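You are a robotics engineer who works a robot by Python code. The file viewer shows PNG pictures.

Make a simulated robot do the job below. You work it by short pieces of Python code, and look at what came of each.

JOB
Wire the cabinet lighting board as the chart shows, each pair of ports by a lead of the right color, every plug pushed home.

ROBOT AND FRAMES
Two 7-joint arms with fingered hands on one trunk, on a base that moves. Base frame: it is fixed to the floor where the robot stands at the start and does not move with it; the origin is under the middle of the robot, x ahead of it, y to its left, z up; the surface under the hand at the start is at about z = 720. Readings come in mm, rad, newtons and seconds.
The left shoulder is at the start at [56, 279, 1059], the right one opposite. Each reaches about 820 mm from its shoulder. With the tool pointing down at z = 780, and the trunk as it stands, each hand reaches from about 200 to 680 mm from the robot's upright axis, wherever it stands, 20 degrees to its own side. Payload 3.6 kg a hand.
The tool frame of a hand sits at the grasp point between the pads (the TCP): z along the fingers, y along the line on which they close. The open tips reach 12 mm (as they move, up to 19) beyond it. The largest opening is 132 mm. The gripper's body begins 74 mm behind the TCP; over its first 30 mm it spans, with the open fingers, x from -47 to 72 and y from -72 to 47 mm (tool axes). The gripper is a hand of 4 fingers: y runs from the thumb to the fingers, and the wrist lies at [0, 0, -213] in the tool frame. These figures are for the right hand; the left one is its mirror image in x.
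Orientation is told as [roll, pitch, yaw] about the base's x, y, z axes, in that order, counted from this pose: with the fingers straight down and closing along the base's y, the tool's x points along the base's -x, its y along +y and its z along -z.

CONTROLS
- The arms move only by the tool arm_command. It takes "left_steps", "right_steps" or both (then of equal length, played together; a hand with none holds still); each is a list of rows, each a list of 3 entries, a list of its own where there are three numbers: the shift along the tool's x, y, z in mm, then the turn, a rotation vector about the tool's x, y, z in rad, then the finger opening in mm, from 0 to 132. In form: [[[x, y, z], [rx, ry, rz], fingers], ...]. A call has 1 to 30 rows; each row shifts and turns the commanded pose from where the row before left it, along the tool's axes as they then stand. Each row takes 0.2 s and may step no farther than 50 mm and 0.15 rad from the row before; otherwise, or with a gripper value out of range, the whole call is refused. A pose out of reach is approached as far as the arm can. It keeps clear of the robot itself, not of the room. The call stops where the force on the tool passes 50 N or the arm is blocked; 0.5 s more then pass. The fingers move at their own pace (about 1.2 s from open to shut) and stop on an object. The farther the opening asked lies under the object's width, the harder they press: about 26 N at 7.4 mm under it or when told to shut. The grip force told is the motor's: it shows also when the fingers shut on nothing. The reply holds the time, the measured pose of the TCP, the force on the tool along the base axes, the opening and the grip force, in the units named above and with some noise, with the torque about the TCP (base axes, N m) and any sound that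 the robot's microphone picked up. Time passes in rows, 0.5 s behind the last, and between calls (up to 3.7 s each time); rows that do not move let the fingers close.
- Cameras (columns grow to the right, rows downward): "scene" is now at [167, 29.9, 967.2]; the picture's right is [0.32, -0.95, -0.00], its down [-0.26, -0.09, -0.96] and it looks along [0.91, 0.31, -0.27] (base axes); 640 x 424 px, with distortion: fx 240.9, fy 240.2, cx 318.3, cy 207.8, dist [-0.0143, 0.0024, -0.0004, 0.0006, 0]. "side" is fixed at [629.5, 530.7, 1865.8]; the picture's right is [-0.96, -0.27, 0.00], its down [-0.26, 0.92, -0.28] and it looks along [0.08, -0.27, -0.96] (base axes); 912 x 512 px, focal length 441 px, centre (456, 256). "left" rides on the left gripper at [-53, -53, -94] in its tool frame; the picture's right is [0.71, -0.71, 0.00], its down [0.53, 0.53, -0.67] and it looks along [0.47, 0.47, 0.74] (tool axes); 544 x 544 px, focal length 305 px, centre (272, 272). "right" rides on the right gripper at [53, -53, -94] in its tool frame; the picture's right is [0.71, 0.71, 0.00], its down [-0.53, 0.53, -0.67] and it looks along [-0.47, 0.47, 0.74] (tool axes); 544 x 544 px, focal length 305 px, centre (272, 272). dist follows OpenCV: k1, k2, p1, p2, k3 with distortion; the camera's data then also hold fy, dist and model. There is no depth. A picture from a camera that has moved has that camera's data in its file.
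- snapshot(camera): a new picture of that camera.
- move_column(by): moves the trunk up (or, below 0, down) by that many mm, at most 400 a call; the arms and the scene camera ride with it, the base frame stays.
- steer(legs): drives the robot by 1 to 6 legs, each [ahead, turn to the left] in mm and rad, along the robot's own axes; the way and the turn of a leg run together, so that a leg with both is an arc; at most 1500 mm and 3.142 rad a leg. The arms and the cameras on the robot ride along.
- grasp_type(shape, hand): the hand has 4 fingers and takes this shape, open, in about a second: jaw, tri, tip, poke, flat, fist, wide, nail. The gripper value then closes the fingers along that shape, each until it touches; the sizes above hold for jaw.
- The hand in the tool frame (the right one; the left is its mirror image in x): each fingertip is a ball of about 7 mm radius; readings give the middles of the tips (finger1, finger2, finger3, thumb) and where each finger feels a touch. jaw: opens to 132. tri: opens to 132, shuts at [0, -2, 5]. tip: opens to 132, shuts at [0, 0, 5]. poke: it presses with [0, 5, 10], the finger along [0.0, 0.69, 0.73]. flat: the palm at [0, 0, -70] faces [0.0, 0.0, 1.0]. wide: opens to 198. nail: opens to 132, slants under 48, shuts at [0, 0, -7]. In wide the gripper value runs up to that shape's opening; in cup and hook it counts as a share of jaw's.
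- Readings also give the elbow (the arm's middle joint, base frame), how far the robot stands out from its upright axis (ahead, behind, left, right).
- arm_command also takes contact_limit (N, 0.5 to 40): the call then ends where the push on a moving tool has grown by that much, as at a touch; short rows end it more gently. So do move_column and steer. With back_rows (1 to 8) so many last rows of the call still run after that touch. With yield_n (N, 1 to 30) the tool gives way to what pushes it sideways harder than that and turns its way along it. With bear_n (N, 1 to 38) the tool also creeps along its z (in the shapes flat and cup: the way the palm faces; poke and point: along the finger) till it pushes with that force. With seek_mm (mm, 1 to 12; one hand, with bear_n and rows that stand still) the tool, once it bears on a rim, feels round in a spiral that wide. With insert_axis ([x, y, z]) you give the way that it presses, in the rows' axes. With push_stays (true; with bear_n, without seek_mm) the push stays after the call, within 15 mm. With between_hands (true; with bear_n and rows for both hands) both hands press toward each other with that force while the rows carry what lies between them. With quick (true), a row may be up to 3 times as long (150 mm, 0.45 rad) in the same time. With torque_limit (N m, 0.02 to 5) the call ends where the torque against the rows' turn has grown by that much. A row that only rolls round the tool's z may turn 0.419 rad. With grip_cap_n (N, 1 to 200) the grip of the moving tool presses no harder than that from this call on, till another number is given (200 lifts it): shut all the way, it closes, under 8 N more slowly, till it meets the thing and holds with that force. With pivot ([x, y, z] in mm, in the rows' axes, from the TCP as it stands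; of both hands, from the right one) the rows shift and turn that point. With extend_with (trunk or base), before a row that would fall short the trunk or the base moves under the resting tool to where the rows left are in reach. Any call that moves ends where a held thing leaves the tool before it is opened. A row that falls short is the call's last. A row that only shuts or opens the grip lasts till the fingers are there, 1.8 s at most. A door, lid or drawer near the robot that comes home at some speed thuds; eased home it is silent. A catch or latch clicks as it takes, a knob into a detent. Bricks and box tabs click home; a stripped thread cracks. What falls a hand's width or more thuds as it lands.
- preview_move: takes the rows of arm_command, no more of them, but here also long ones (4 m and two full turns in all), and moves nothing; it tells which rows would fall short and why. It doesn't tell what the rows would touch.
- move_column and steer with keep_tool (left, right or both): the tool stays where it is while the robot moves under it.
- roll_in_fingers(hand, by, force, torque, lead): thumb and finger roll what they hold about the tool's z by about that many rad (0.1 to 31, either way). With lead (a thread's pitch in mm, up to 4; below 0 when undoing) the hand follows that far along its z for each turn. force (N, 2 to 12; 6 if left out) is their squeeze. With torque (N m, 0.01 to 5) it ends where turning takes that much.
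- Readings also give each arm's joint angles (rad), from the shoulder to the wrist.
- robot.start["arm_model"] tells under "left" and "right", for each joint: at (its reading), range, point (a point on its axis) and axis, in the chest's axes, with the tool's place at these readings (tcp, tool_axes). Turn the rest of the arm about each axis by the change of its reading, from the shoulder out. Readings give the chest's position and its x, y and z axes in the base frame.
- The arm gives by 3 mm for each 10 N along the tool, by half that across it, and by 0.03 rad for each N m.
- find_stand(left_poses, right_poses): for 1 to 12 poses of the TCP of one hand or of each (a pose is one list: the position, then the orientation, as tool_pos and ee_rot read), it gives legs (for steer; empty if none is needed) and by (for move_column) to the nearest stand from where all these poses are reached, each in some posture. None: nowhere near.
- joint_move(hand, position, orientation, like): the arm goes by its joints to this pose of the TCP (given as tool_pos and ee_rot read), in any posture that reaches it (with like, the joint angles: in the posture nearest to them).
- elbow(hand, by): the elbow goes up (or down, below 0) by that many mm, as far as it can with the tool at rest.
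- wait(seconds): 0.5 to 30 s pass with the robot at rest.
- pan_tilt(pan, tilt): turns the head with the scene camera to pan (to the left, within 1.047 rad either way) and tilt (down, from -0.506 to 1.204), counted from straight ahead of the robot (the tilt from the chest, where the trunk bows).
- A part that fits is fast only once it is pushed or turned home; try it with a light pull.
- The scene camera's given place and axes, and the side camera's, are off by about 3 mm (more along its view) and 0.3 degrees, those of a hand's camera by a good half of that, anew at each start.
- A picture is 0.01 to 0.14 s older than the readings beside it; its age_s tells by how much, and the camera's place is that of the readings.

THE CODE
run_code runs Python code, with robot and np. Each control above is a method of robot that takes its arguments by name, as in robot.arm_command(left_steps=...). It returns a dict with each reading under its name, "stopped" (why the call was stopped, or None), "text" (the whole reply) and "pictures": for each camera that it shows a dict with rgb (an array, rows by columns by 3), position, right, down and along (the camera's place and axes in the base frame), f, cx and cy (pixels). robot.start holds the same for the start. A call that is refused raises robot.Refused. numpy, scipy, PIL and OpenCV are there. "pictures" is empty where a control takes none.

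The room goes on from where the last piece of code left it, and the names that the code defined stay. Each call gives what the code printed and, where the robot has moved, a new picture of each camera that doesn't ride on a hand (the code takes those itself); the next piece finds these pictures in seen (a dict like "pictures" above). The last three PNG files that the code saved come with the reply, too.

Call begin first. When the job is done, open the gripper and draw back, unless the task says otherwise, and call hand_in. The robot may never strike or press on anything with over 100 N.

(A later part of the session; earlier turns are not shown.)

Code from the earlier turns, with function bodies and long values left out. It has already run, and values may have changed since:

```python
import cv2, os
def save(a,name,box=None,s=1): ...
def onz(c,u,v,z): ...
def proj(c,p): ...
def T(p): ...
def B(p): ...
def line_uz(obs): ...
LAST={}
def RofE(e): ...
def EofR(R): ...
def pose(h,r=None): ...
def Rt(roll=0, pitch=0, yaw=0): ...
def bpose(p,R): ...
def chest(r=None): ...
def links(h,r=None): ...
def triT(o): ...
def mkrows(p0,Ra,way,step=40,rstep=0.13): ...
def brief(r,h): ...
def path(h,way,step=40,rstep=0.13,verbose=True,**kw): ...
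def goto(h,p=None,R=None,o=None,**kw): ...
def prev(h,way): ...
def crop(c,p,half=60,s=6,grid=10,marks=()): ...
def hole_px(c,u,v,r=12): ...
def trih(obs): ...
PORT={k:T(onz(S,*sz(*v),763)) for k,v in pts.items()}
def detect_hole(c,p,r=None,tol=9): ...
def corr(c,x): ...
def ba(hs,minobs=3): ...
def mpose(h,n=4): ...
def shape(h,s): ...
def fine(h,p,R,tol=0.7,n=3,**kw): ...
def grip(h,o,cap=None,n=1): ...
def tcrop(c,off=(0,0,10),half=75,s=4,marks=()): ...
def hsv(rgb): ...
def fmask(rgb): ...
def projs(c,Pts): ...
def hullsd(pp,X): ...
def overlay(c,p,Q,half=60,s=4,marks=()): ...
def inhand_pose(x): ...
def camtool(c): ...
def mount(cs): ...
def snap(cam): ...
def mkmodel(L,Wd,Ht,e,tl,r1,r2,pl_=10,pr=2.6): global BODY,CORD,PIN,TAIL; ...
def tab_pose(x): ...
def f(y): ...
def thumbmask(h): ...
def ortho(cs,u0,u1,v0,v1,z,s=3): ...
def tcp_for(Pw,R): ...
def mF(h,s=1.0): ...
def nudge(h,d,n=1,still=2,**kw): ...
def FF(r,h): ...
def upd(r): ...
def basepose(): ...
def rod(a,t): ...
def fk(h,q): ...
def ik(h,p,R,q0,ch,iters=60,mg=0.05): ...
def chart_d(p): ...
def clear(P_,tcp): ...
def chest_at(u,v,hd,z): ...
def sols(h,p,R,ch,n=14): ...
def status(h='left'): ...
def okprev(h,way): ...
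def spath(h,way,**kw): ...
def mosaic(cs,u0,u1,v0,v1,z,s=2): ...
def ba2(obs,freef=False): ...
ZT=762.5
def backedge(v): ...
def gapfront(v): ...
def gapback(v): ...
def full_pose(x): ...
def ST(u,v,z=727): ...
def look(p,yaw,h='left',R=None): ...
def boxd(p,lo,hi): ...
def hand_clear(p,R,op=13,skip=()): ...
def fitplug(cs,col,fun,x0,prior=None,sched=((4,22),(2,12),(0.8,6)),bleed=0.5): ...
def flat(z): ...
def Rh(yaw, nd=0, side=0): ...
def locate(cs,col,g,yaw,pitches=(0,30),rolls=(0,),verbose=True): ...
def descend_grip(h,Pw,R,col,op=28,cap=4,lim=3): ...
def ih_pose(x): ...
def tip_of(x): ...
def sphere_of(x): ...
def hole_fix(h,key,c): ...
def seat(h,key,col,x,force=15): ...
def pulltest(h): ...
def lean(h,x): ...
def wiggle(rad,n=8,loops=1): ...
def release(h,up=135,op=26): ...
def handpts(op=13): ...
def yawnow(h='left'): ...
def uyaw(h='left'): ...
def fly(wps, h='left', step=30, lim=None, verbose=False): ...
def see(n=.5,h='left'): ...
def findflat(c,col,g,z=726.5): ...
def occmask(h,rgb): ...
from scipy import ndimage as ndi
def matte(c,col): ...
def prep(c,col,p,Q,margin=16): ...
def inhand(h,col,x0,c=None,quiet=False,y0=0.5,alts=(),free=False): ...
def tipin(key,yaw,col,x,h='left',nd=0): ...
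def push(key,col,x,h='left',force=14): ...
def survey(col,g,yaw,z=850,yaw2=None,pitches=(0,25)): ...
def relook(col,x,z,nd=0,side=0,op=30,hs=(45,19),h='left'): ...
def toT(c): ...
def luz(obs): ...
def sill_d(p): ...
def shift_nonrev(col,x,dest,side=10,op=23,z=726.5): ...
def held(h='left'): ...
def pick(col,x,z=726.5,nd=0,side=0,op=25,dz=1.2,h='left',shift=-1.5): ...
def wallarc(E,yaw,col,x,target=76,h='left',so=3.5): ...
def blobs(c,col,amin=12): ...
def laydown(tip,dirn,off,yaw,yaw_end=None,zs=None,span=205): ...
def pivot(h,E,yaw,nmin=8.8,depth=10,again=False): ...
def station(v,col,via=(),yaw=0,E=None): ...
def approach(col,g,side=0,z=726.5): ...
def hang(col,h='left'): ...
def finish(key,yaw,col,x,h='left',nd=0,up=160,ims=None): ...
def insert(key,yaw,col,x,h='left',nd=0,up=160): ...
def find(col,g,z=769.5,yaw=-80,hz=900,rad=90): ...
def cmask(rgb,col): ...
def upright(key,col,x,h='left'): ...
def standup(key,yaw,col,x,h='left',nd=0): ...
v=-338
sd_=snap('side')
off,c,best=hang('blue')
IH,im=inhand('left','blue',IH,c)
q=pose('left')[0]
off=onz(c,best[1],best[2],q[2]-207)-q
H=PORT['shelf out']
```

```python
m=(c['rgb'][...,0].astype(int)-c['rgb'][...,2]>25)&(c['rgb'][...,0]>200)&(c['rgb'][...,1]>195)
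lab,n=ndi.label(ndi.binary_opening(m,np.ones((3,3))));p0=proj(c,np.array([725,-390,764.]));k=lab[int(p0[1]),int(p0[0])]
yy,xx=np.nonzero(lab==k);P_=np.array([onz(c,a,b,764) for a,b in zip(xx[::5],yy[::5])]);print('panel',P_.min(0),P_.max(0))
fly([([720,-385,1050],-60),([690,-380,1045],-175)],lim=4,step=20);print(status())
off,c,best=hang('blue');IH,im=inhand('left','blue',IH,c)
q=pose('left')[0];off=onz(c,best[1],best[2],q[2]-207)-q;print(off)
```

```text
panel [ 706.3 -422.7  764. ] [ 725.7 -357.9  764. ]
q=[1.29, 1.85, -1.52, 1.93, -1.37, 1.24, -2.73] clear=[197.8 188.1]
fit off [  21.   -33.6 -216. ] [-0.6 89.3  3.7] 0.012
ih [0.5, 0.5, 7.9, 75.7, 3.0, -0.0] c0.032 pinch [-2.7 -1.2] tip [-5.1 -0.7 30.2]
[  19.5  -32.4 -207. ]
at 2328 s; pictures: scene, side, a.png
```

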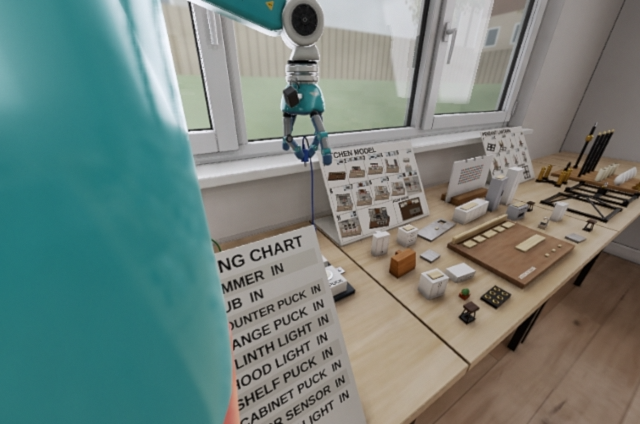

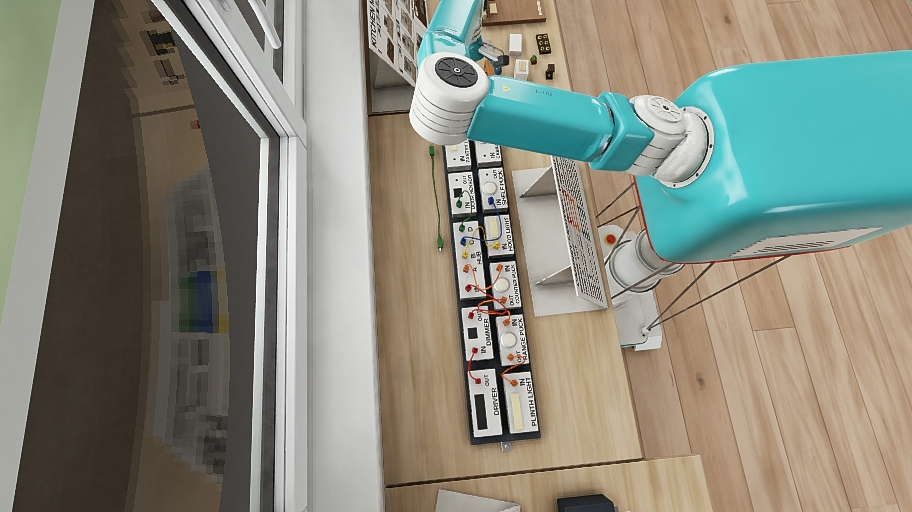

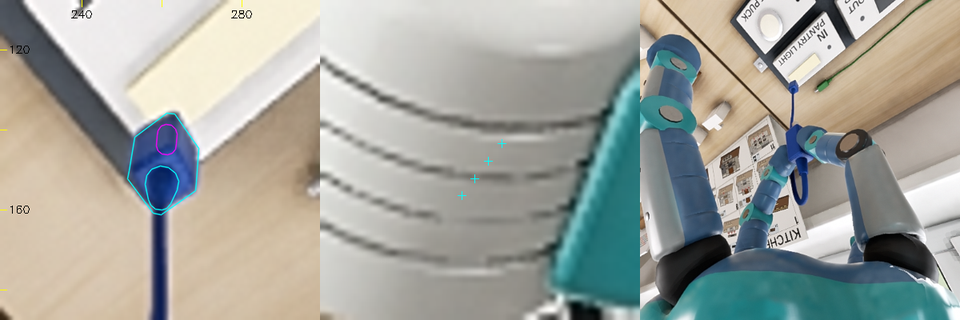

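```python
tip=np.array([716,-414,ZT+2+23]);td=tip-off;Y=-174
fly([(td+[0,0,25],Y)],step=15,lim=4);upd(robot.wait(seconds=1.5))
way=[(td,Y),(td+[-13,38,-8],Y),(td+[-26,76,-26],Y),(td+[-38,101,-58],Y),([648,-277,880],Y),([638,-277,818],Y)]
print([hand_clear(np.array(p,float),Rh(Y),13) for p,_ in way])
fly(way,step=9,lim=4);print(status())
c=see();sd_=snap('side');IH,im=inhand('left','blue',IH,c)
save(np.hstack([c['rgb'],crop(sd_,np.array([690,-340,770.]),34,8,0)]),'b.png')
```

```text
[{}, {}, {}, {}, {}, {}]
q=[0.87, 1.57, -1.84, 2.05, -2.09, 0.65, -2.12] clear=[ 75.  185.5]
ih [0.6, 0.5, 7.7, 77.3, 1.4, -0.0] c0.030 pinch [-2.5 -1.2] tip [-4.5 -0.  30.2]
at 2344 s; pictures: scene, side, b.png
```

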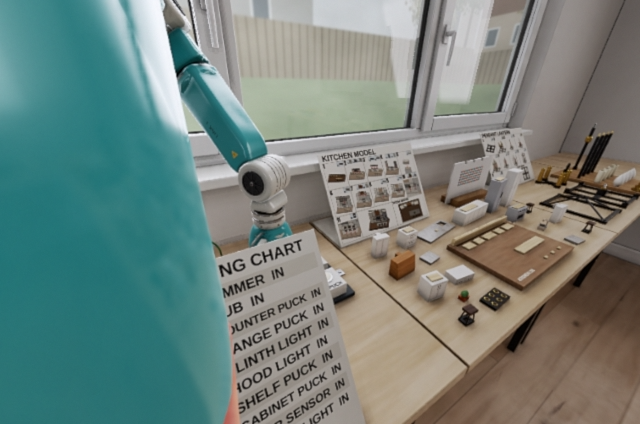

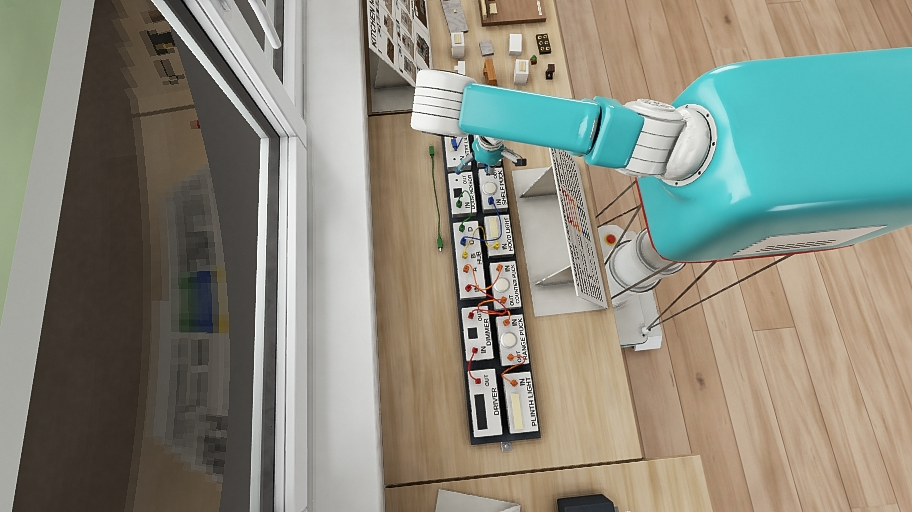

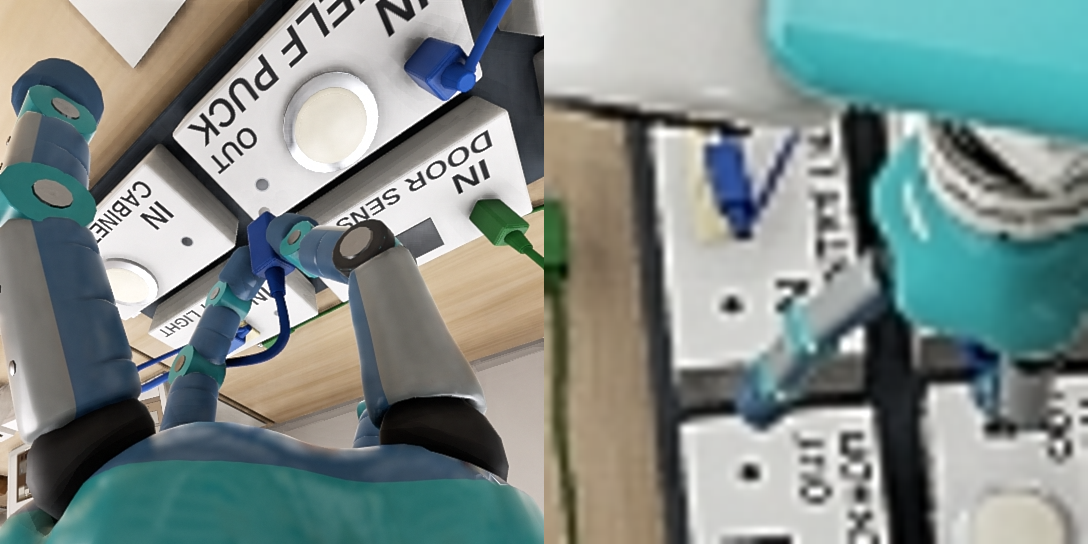

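```python
IH,ok=insert('shelf out',-174,'blue',IH,up=140);print(ok,status())
c=snap('left');sd_=snap('side');save(np.hstack([c['rgb'],crop(sd_,np.array([690,-340,770.]),34,8,0)]),'b.png')
```

```text
clear {'outer': {'board': 6.5}, 'pinch': {'board': 4.5}}
ih [0.6, 0.5, 7.6, 77.1, 1.4, 0.6] c0.033 pinch [-2.4 -1.2] tip [-4.5 -0.1 30. ]
hole seen off [-0.5 -0.3]
left p=[ 636.9 -276.9  789.3] rpy=[   0.2    0.1 -174.1] F=[ 0.1 -0.1  0.2] op=6.0 gf=7.1 elb=[ 748.7 -170.1 1248.2] stop=stopped in row 10 (left hand): the force on the tool changed by as much as was asked; the commanded pose now lies on the row's line, as far along as the tool got
ih [1.0, 0.5, 7.6, 78.1, -0.7, 0.4] c0.049 pinch [-2.3 -1.5] tip [-3.8  0.8 30.1]
sphere [ 0.5 -1.2 -0.9] [0.3 0.1 1.3]
 lean [-0.3 -2.8] sphere [ 1.4 -1.5 -2.2] F [ 1.5 -0.8  4.2] c0.068 [ 1.5  0.7  7.2 88.8]
  HEARD snap
 push: tip [  2.1  -1.  -11. ] lean [ 1.5 -1.9] F [ 1.5  0.1 13.1] None snap True [ 1.5  1.   5.6 90.8]
pull [ 1.6 -2.1 -2.4] rose 3.2
left p=[ 631.2 -278.1  922.8] rpy=[  -0.2    0.5 -173.6] F=[ 1.2  0.2 -0.1] op=27.9 gf=0.1 elb=[ 755.6 -105.7 1333.2] stop=None
SEATED shelf out 17
True q=[1.0, 1.83, -1.71, 2.29, -1.86, 0.86, -2.26] clear=[ 71.4 182.6]
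at 2376 s; pictures: scene, side, a.png, b.png
```

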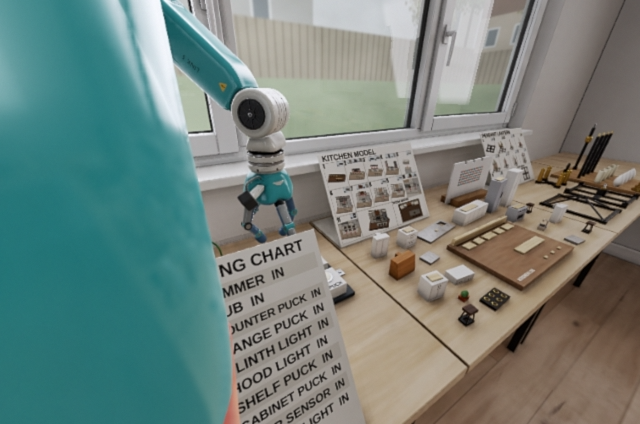

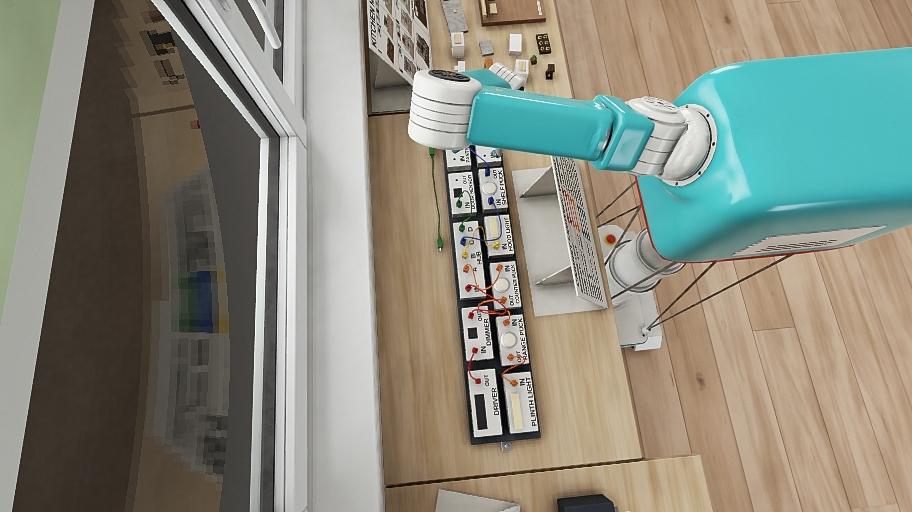

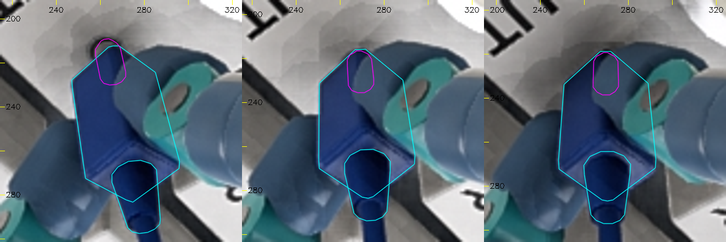

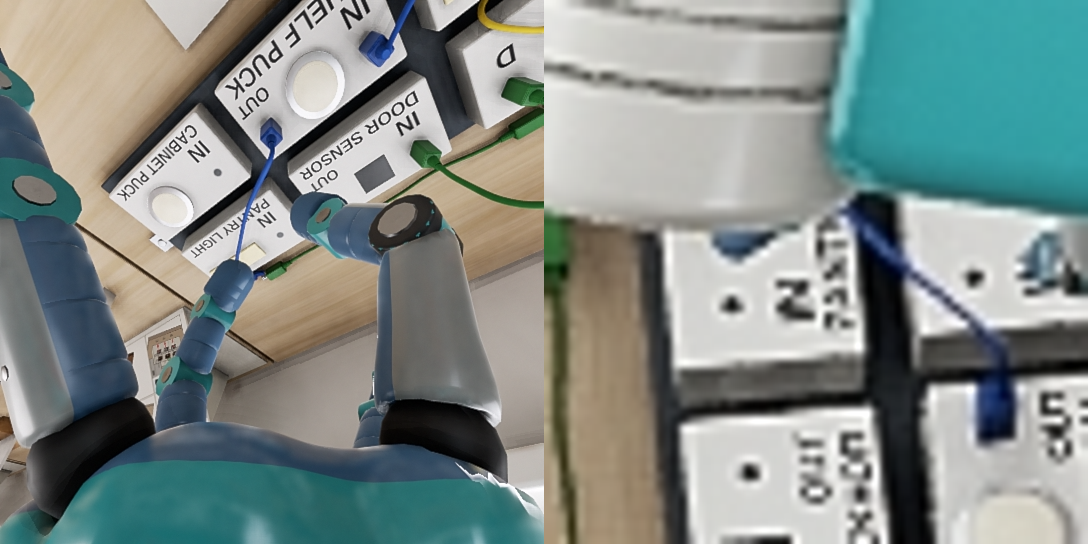

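```python
fly([([690,-310,945],-140),([735,-385,925],-60)],lim=3,step=15);print(status())
c=see();save(c['rgb'],'a.png',s=1.5)
```

```text
q=[1.06, 1.67, -1.66, 1.69, -1.41, 0.92, -0.86] clear=[191.4 158.8]
at 2384 s; pictures: scene, side, a.png
```

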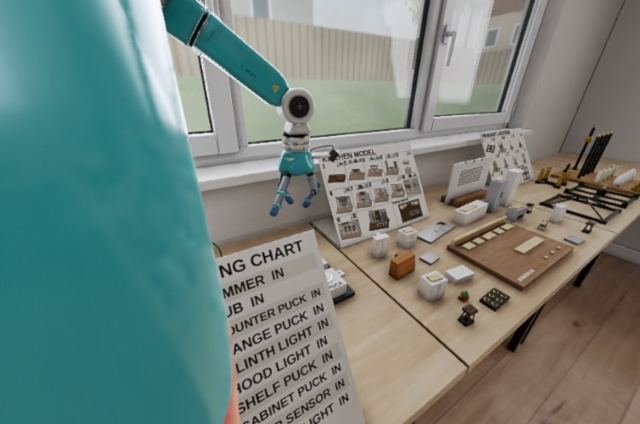

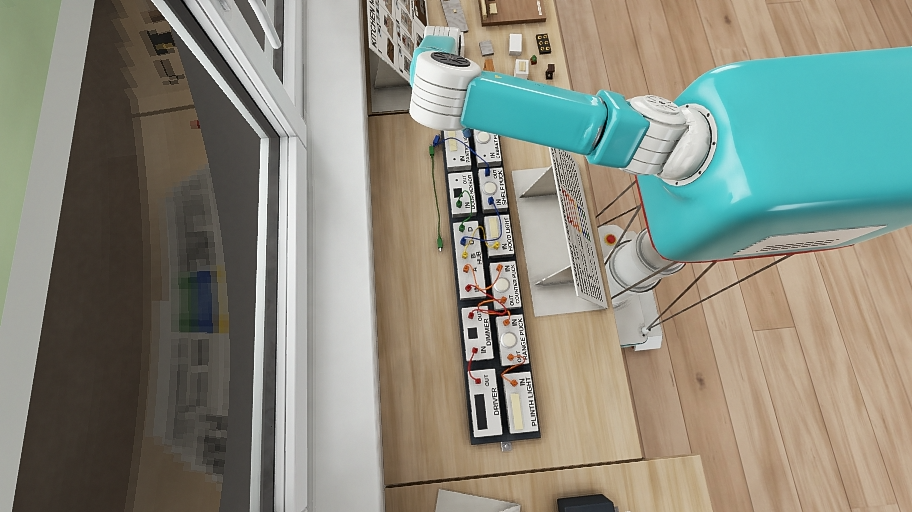

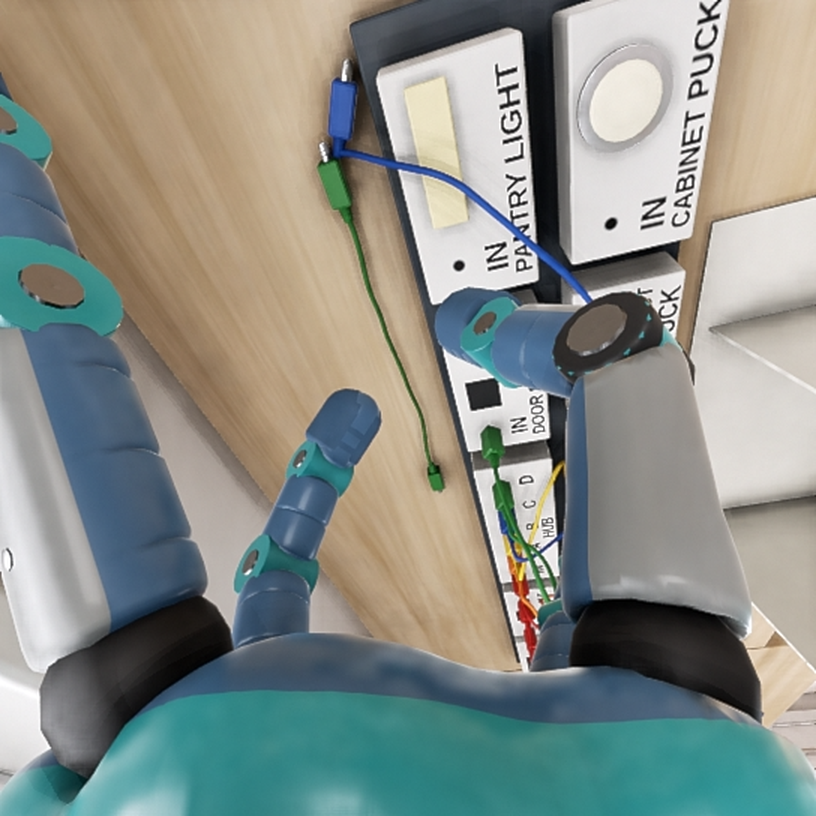

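```python
print(onz(c,343/1.5,108/1.5,726.5),onz(c,350/1.5,22/1.5,732),onz(c,376/1.5,70/1.5,ZT))
g=onz(c,343/1.5,108/1.5,726.5)
x,im0=findflat(c,'blue',[g[0],g[1],-105])
fly([([785,-425,870],-90),([785,-425,815],-90)],lim=3,step=12);c1=see();print(status())
x1,im1=findflat(c1,'blue',x)
fly([([790,-420,830],-20)],lim=3,step=12);c2=see();print(status())
x2,im2=findflat(c2,'blue',x)
xf,cost=fitplug([c,c1,c2],'blue',full_pose,[x1[0],x1[1],726.5,x1[2],0,0],prior=[20,20,10,20,20,40],sched=((2,10),(1,6),(.7,4)));print('full',xf,cost)
save(np.hstack([im0,im1,im2]),'a.png',s=.7);save(np.hstack([c1['rgb'],c2['rgb']]),'b.png',s=1.2)
```

```text
[ 760.8 -419.4  726.5] [ 744.5 -451.8  732. ] [ 735.7 -433.4  762.5]
flat [ 761.4 -418.2 -116.3] 0.053
q=[0.85, 1.3, -1.61, 1.1, -1.22, 0.82, -1.72] clear=[210.2 100.5]
flat [ 760.9 -419.4 -116.6] 0.048
q=[0.96, 1.35, -1.76, 1.16, -1.15, 0.78, -0.51] clear=[216.6  96.5]
flat [ 760.7 -417.8 -116.5] 0.033
full [ 761.  -418.8  727.4 -116.4   -0.8   -0.2] 0.04524645524179533
at 2393 s; pictures: scene, side, a.png, b.png
```

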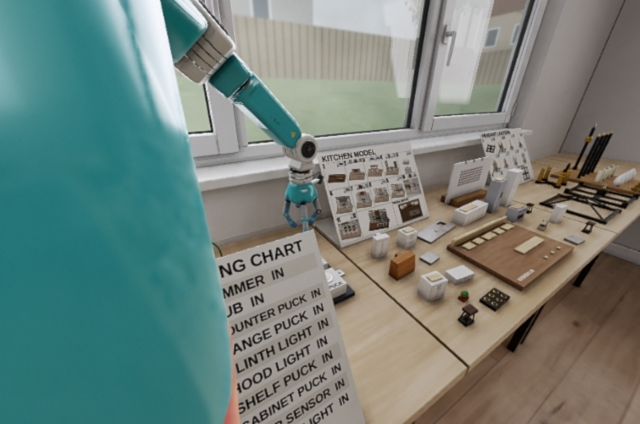

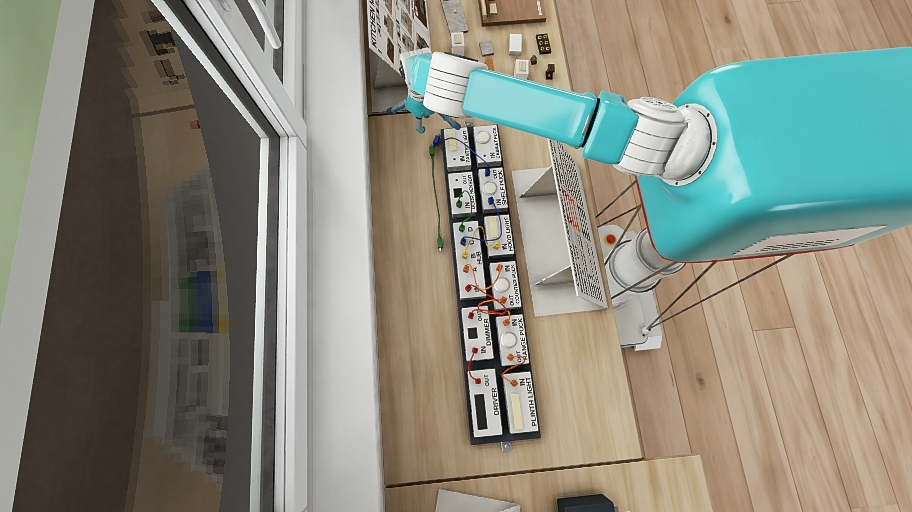

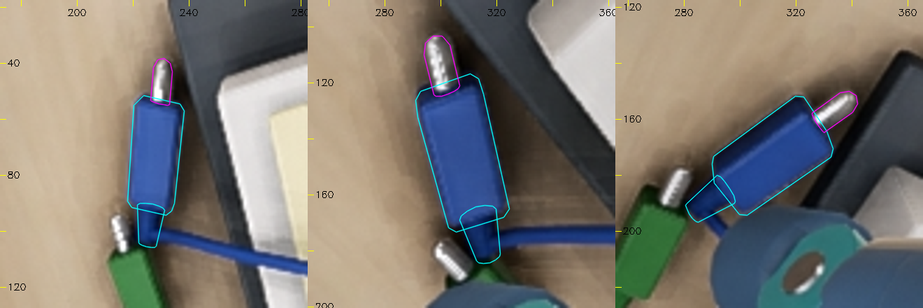

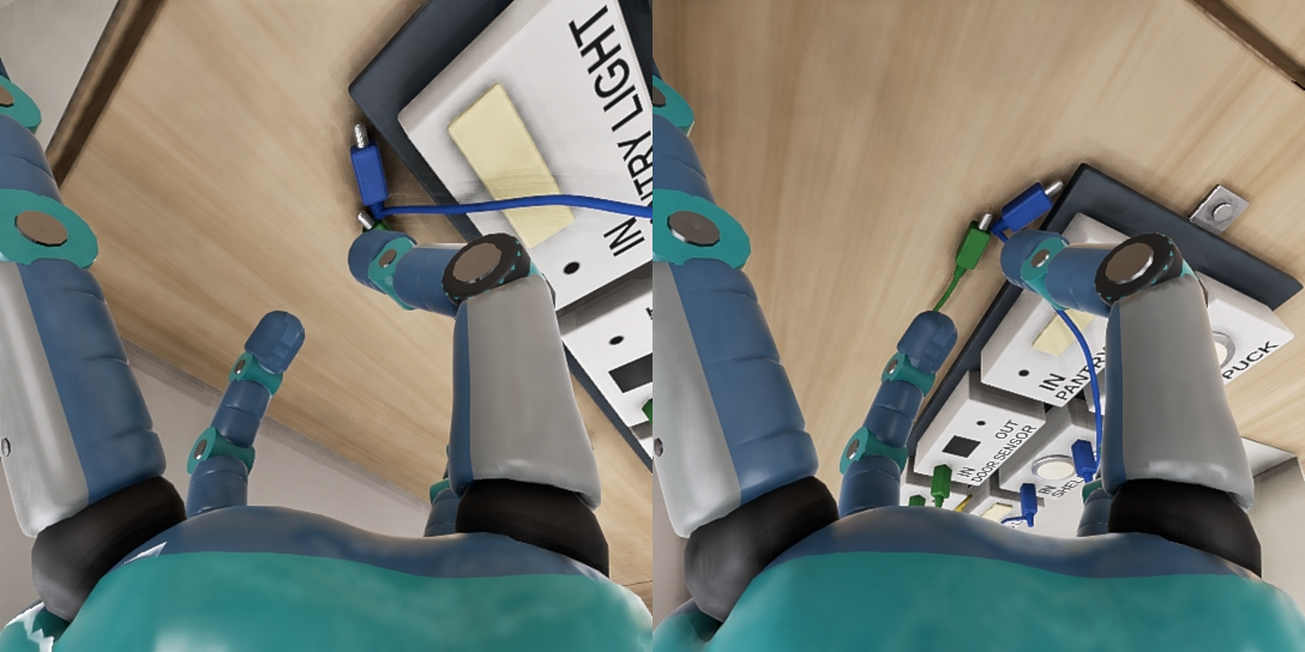

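```python
grip('left',66);tips=np.array(LAST['left_fingertips']);print(tips)
R=Rh(-92,0,-5);th=tips[3].copy()
nrm=np.array([np.cos(np.radians(-26.4)),np.sin(np.radians(-26.4)),0])
Tb=np.array([761,-418.8,740.0])-nrm*7.5
p=Tb-R@th;print('thumb',Tb,'tcp',p,[ (p+R@t).round(0) for t in tips],hand_clear(p,R,66))
fly([(p+[8,0,70],-92,0,-5),(p+[3,0,22],-92,0,-5)],lim=3,step=10);fine('left',p+[1,0,10],R,tol=0.7)
c=see();q,Q=pose('left');tips=np.array(LAST['left_fingertips']);print('thumb now',q+Q@tips[3],status())
x,im=findflat(c,'blue',[761,-418.8,-116.4])
save(c['rgb'],'a.png',s=1.4)
```

```text
[[-95.7   0.   -7.6]
 [ -0.2  38.9   5. ]
 [ 91.    0.5  -5.9]
 [  0.1 -39.2   5.2]]
thumb [ 754.3 -415.5  740. ] tcp [ 793.8 -416.9  741.8] [array([ 791., -513.,  749.]), array([ 832., -418.,  733.]), array([ 798., -326.,  748.]), array([ 754., -415.,  740.])] {'outer': {'table': 17.3}, 'pinch': {'board': 2.1, 'table': 5.9}}
thumb now [ 754.4 -415.6  751.3] q=[0.72, 1.13, -1.51, 0.76, -1.01, 0.88, -2.07] clear=[166.3  64.4]
flat [ 761.2 -419.2 -116.8] 0.036
at 2402 s; pictures: scene, side, a.png
```

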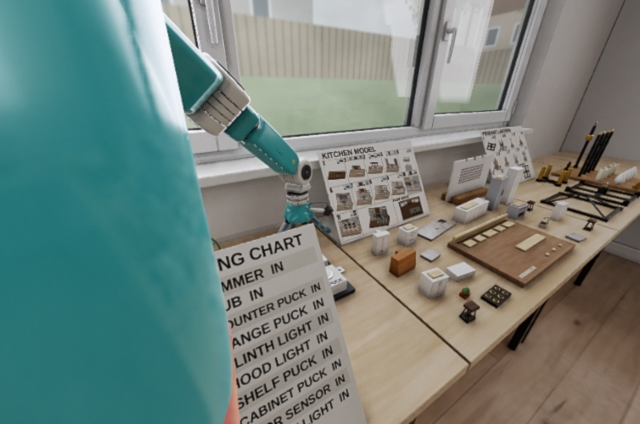

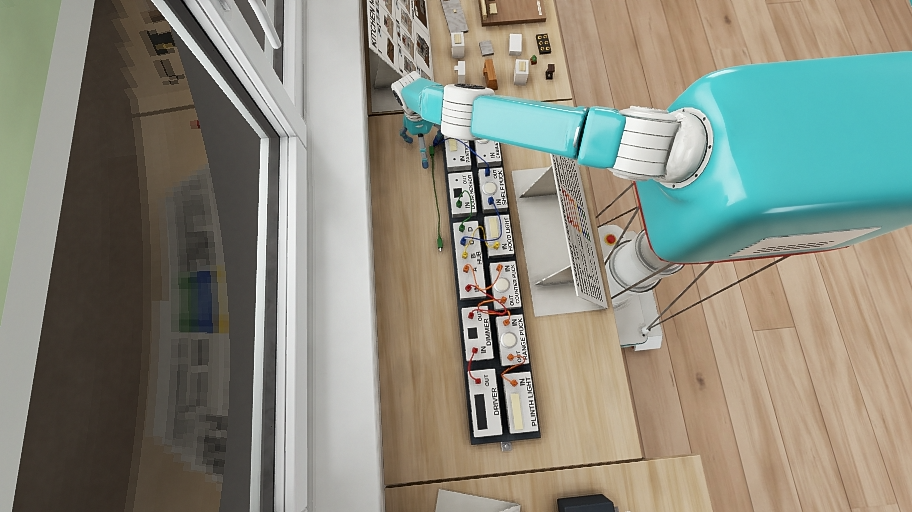

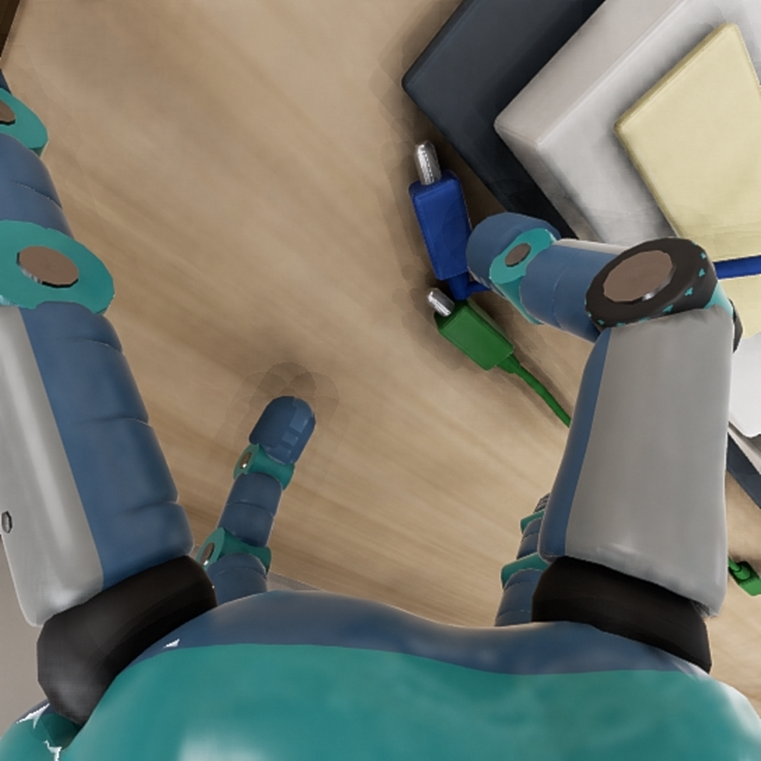

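```python
r=goto('left',p+[0,0,-4],R,step=1.2,contact_limit=2,verbose=False)
q,Q=mpose('left',2);tips=np.array(LAST['left_fingertips']);print('thumb',q+Q@tips[3],FF(LAST,'left'),LAST.get('left_touch'),r['stopped'])
ims=[snap('left')['rgb'][60:300,200:460]]
if LAST.get('left_touch') and LAST['left_touch'][3] is not None and LAST['left_touch'][3][2]>5:
    for i in range(3):
        F=FF(LAST,'left');dz=-0.8 if F[2]<1.5 else (0.6 if F[2]>4 else 0)
        nudge('left',nrm*9+[0,0,dz],6,1,contact_limit=6)
        q,Q=pose('left');tips=np.array(LAST['left_fingertips']);c=snap('left');ims.append(c['rgb'][60:300,200:460])
        print('thumb',q+Q@tips[3],FF(LAST,'left'),LAST.get('left_touch'),LAST['stopped'],status())
save(np.hstack(ims),'a.png',s=1.3)
```

```text
left p=[ 794.9 -415.1  739.4] rpy=[ -5.    0.  -92.3] F=[-0.5 -0.4  2.5] op=66.2 gf=0.0 elb=[ 696.6 -222.3 1136. ] stop=stopped in row 13 (left hand): the force on the tool changed by as much as was asked; the commanded pose now lies on the row's line, as far along as the tool got
thumb [ 754.7 -413.6  738.5] [-0.1  0.5  2.7] [None, None, None, [-0.5, -38.2, 10.6]] stopped in row 13 (left hand): the force on the tool changed by as much as was asked; the commanded pose now lies on the row's line, as far along as the tool got
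thumb [ 763.2 -418.9  739. ] [-0.1  0.5  2.7] [None, None, None, [0.9, -39.7, 10.7]] None q=[0.7, 1.05, -1.48, 0.6, -0.99, 0.91, -2.15] clear=[151.2  57.8]
thumb [ 770.8 -422.2  737.8] [-0.1  0.5  2.7] [None, None, None, [0.1, -39.8, 10.2]] None q=[0.71, 0.99, -1.46, 0.44, -0.97, 0.96, -2.23] clear=[136.2  49.7]
thumb [ 775.6 -425.1  739.7] [-0.1  0.5  2.7] [None, None, None, [-0.2, -38.8, 10.5]] None q=[0.71, 0.92, -1.44, 0.31, -0.95, 1.01, -2.3] clear=[118.7  45. ]
at 2411 s; pictures: scene, side, a.png
```

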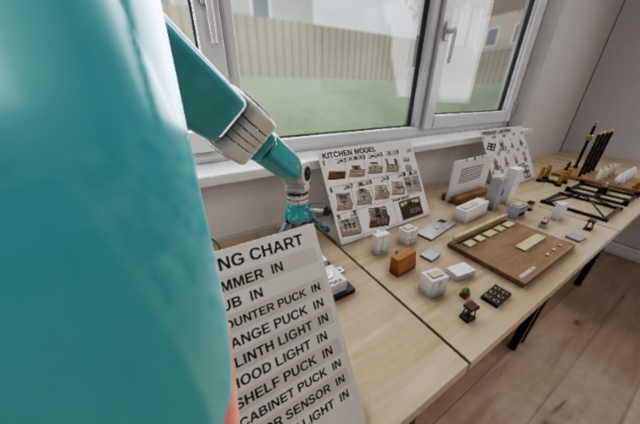

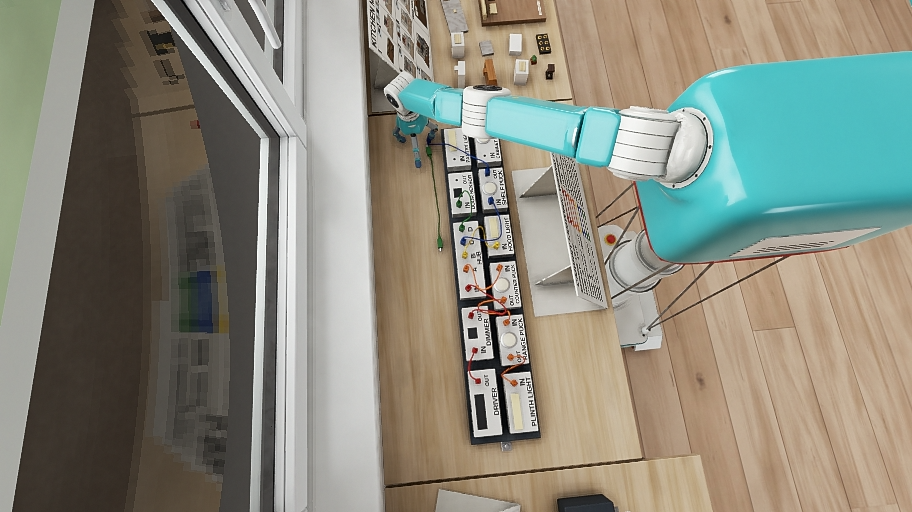

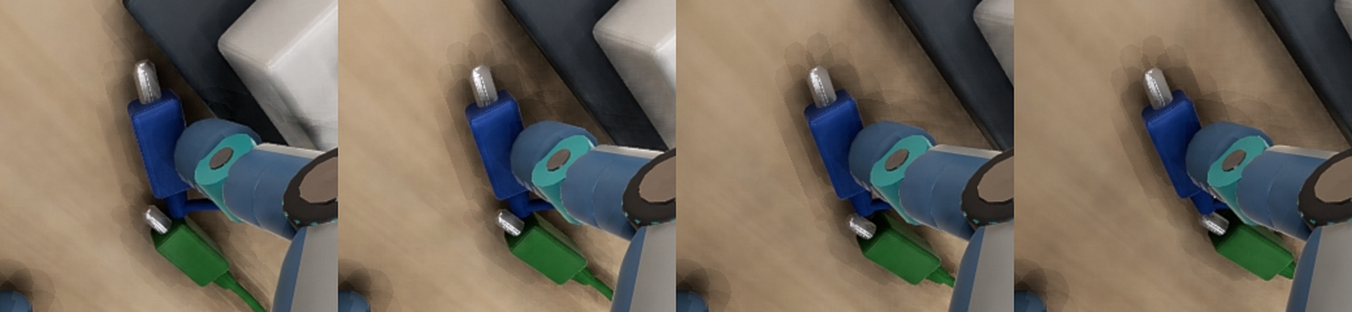

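```python
q,Q=pose('left');goto('left',q+[0,0,12],Q,step=3,contact_limit=4,verbose=False)
fly([([800,-425,800],-100,0,-5)],lim=4,step=10)
upd(robot.move_column(by=-30,keep_tool='left'));print(pose('left')[0],status(),LAST['stopped'],LAST['chest position'])
grip('left',24)
c=see();x,im0=findflat(c,'blue',[781,-429,-106]);xg,im1=findflat(c,'green',[785,-386,-75])
save(np.hstack([im0,im1,cv2.resize(c['rgb'],(440,440))]),'a.png',s=.8)
for sd in (0,-4,-8):
    R=Rh(x[2],0,sd);print(sd,hand_clear(tcp_for([x[0],x[1],728.5],R),R,21))
```

```text
[ 799.9 -426.2  799.6] q=[0.84, 1.32, -1.53, 0.99, -1.08, 0.96, -2.08] clear=[169.5  71.5] None [172.0, 33.6, 1217.9]
flat [ 780.6 -427.6 -104.1] 0.036
flat [ 787.5 -381.8  -84.9] 0.228
0 {'outer': {'table': 9.5}, 'pinch': {'board': -0.6, 'table': 1.5}}
-4 {'outer': {'table': 9.5}, 'pinch': {'board': 1.8, 'table': 0.3}}
-8 {'outer': {'table': 9.4}, 'pinch': {'board': 4.7, 'table': -0.8}}
at 2418 s; pictures: scene, side, a.png
```

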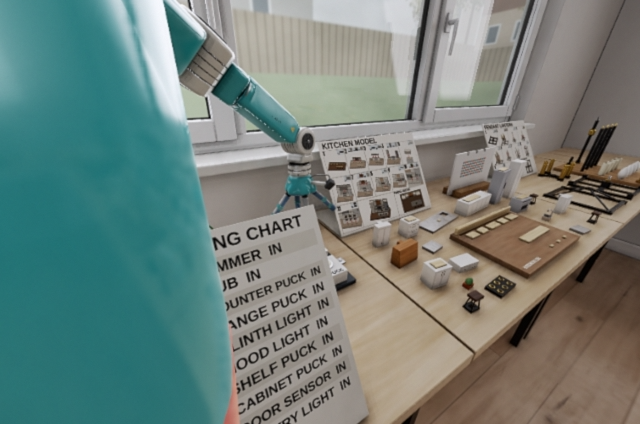

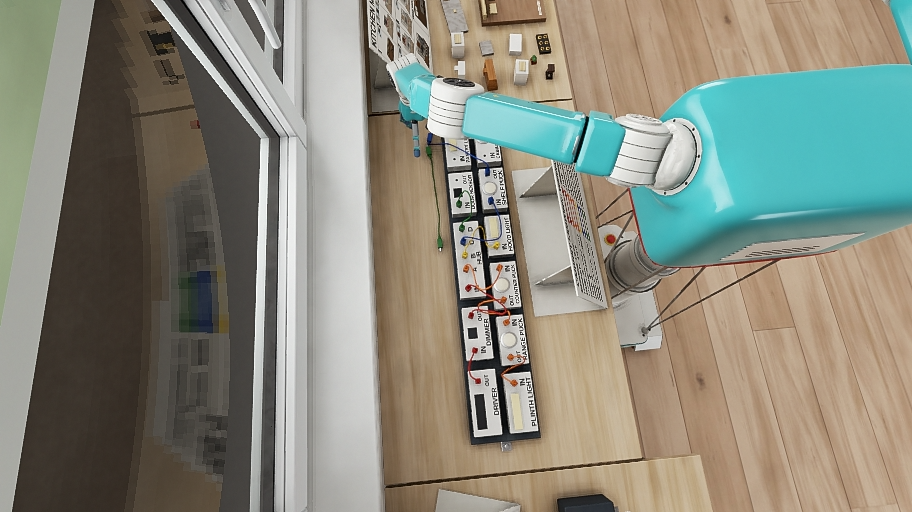

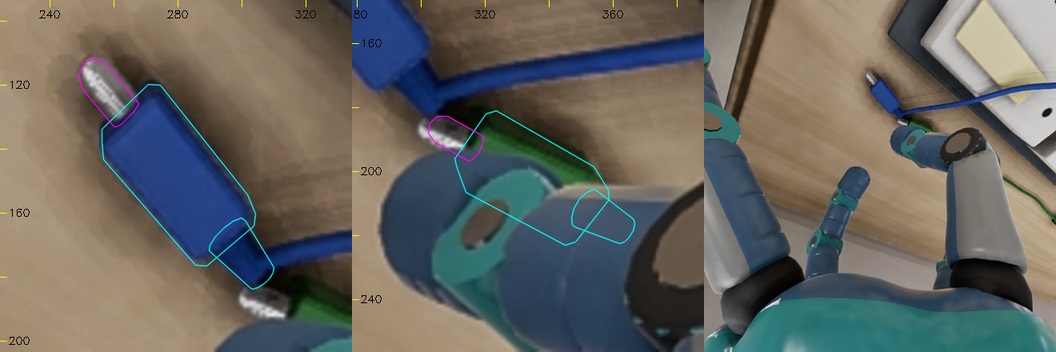

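```python
x,ims=relook('blue',x,726.5,side=-4,hs=(26,),op=24)
x[0]+=0.8
IH,im=pick('blue',x,side=-4,op=21,dz=0.6,shift=0);print(status())
fly([([778,-415,790],-104),([775,-395,865],-95),([775,-385,870],-40),([768,-360,850],0)],lim=3,step=12)
c=see();sd_=snap('side');IH,im2=inhand('left','blue',IH,c);print(status())
save(np.hstack([ims[0],im,im2]),'a.png',s=.6);save(np.hstack([c['rgb'],crop(sd_,np.array([710,-340,790.]),34,8,0)]),'b.png')
```

```text
flat [ 782.3 -427.9 -103.8] 0.098
clear {'outer': {'table': 9.2}, 'pinch': {'board': 4.1, 'table': 0.1}}
at [-0.1 -0.   0.7] [-0.2 -0.1  0.4] [None, [-1.9, 16.0, 12.5], None, None]
op 6.3 [None, [0.1, 7.2, 5.5], None, [0.0, -6.5, 5.8]]
ih [-1.9, 0.7, 6.5, -4.5, -2.4, 0.5] c0.047 pinch [-1.8 -1.7] tip [-24.8   1.7   4.7]
q=[0.79, 1.22, -1.53, 0.93, -1.12, 0.9, -2.11] clear=[156.5  81.7]
ih [-2.5, 0.8, 6.2, -2.2, -1.9, 0.3] c0.040 pinch [-2.5 -1.3] tip [-25.5   1.6   5.3]
q=[0.97, 1.66, -1.69, 1.61, -1.36, 0.8, 0.06] clear=[188.6 117. ]
at 2441 s; pictures: scene, side, a.png, b.png
```

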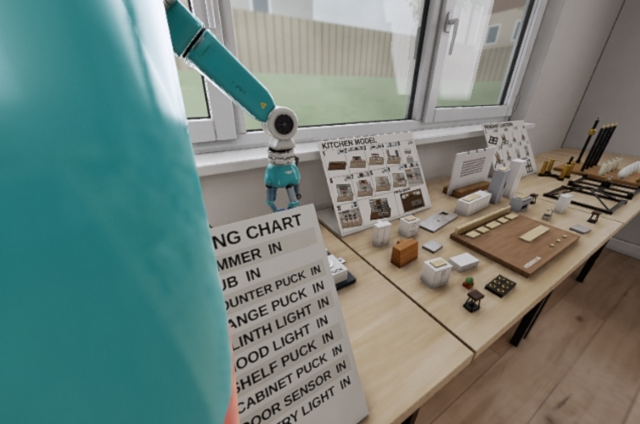

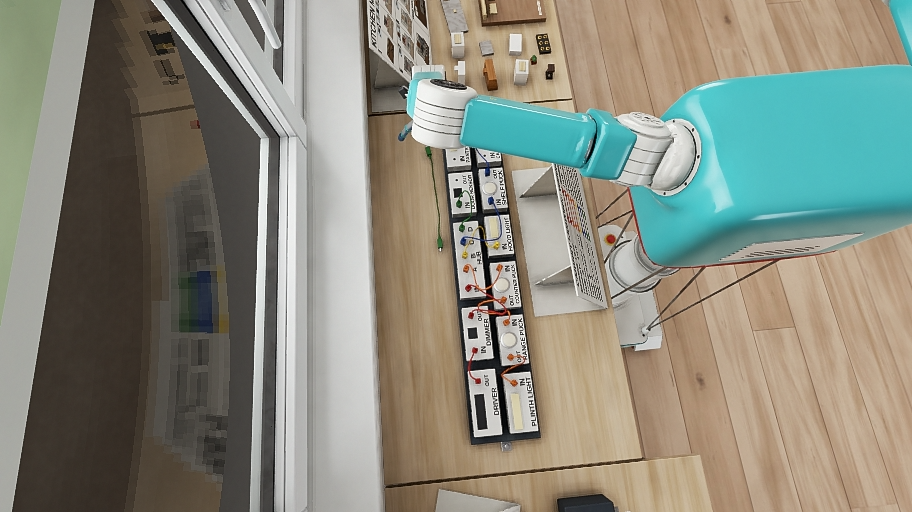

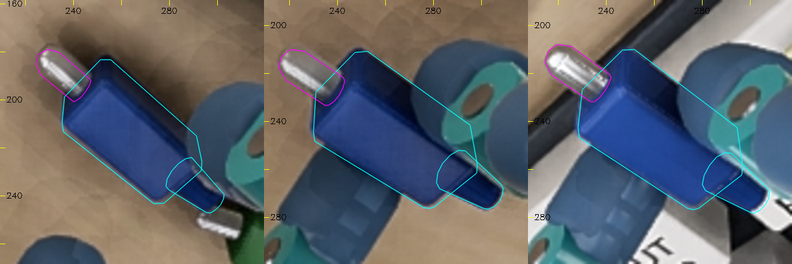

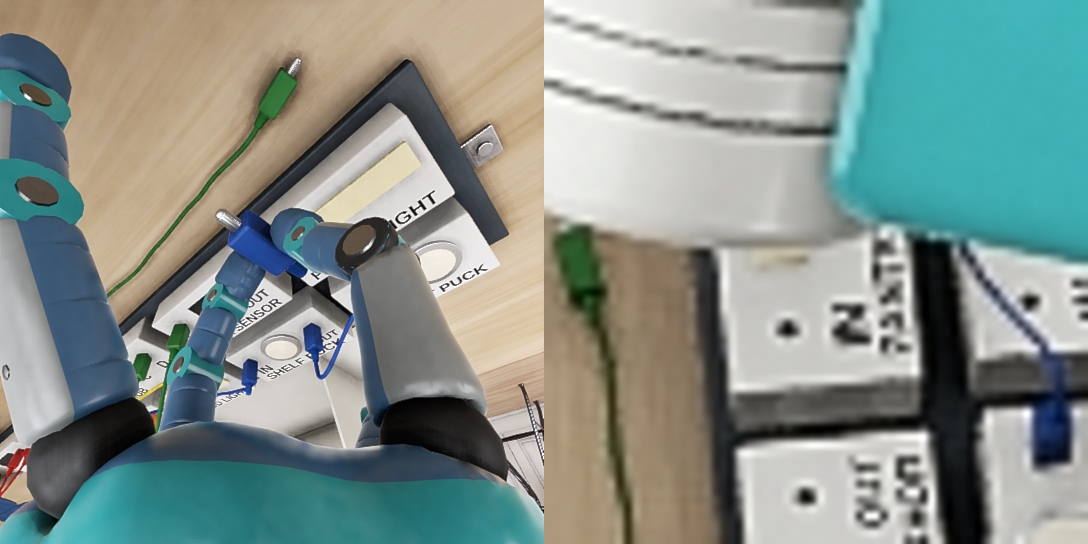

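```python
IH=station(-398,'blue',via=[([762,-398,840],0)]);print(status())
c=snap('left');sc=snap('scene');save(np.hstack([c['rgb'],crop(sc,pose('left')[0],34,8,0)]),'a.png')
```

```text
pivot end [-0.2 -0.1  0.6] [ 4.1  0.  -0.9]
ih [-3.4, 0.6, 7.5, 67.7, -3.1, 0.1] c0.027 pinch [-3.6  2.2] tip [-12.2   1.9  28.7]
q=[0.96, 1.47, -1.7, 1.44, -1.36, 0.77, 0.09] clear=[183.  133.9]
at 2461 s; pictures: scene, side, b.png, a.png
```

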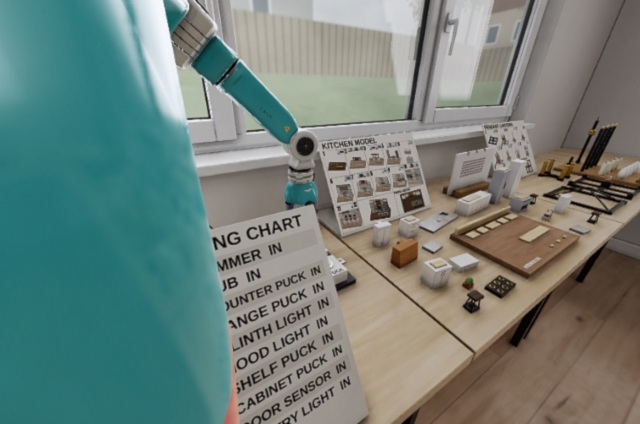

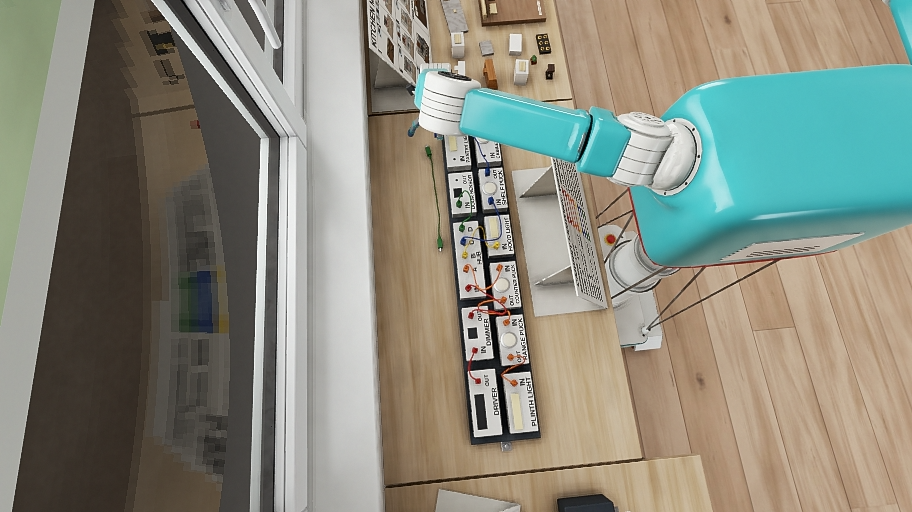

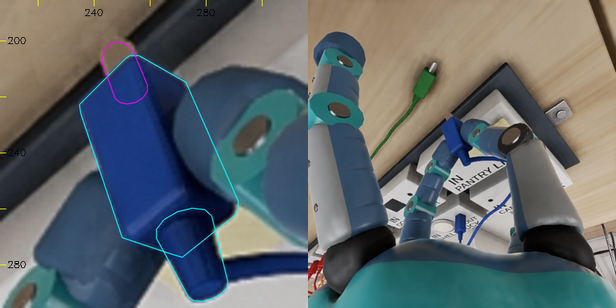

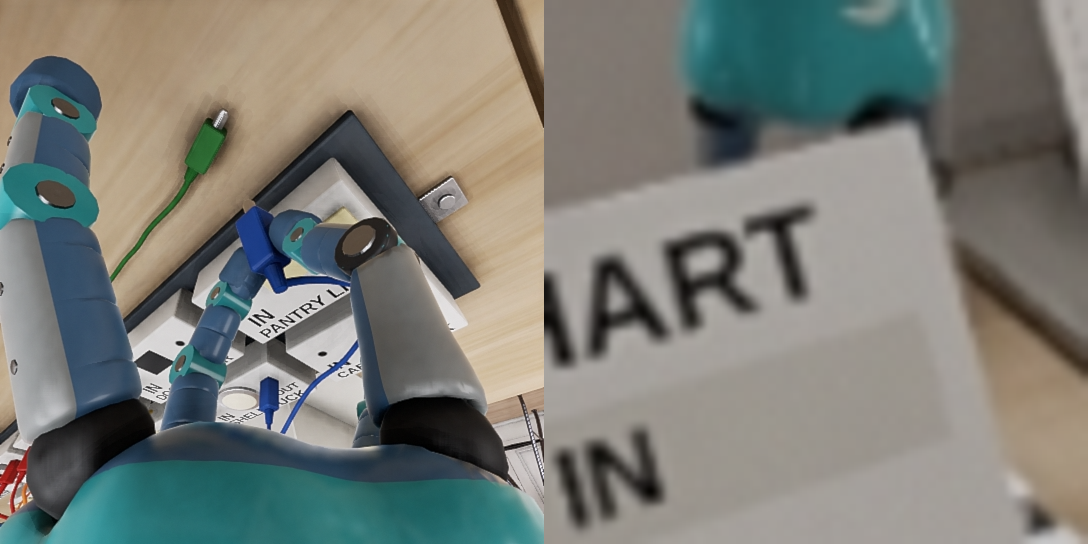

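```python
H=PORT['cab in']
for y in (-110,-120,-135): print(y,hand_clear(H+[0,0,14],Rh(y),13),hand_clear(H+[0,0,170],Rh(y),27))
fly([([730,-385,880],0),([690,-375,900],-60),([655,-365,890],-122)],lim=3,step=15)
c1=see();print(status())
fly([([642,-345,850],-122),([639,-325,818],-122)],lim=3,step=10)
c=see();IH,im=inhand('left','blue',IH,c);print(status());sd_=snap('side')
save(np.hstack([c1['rgb'],c['rgb']]),'a.png',s=1.1);save(crop(sd_,np.array([650,-300,800.]),34,8,0),'b.png')
```

```text
-110 {'outer': {'board': 3.5, 'plugs': 4.2}, 'pinch': {'board': 1.5}} {}
-120 {'outer': {'board': 3.5, 'plugs': 14.0}, 'pinch': {'board': 1.5}} {}
-135 {'outer': {'board': 3.5}, 'pinch': {'board': 1.5}} {}
q=[1.13, 1.67, -1.68, 1.98, -1.61, 0.93, -1.58] clear=[105.7 188.4]
ih [-3.5, 0.6, 7.2, 66.1, -2.2, -0.4] c0.058 pinch [-3.4  2.3] tip [-12.8   1.5  28.3]
q=[0.96, 1.59, -1.74, 2.03, -1.88, 0.76, -1.36] clear=[ 76.6 187.2]
at 2473 s; pictures: scene, side, a.png, b.png
```

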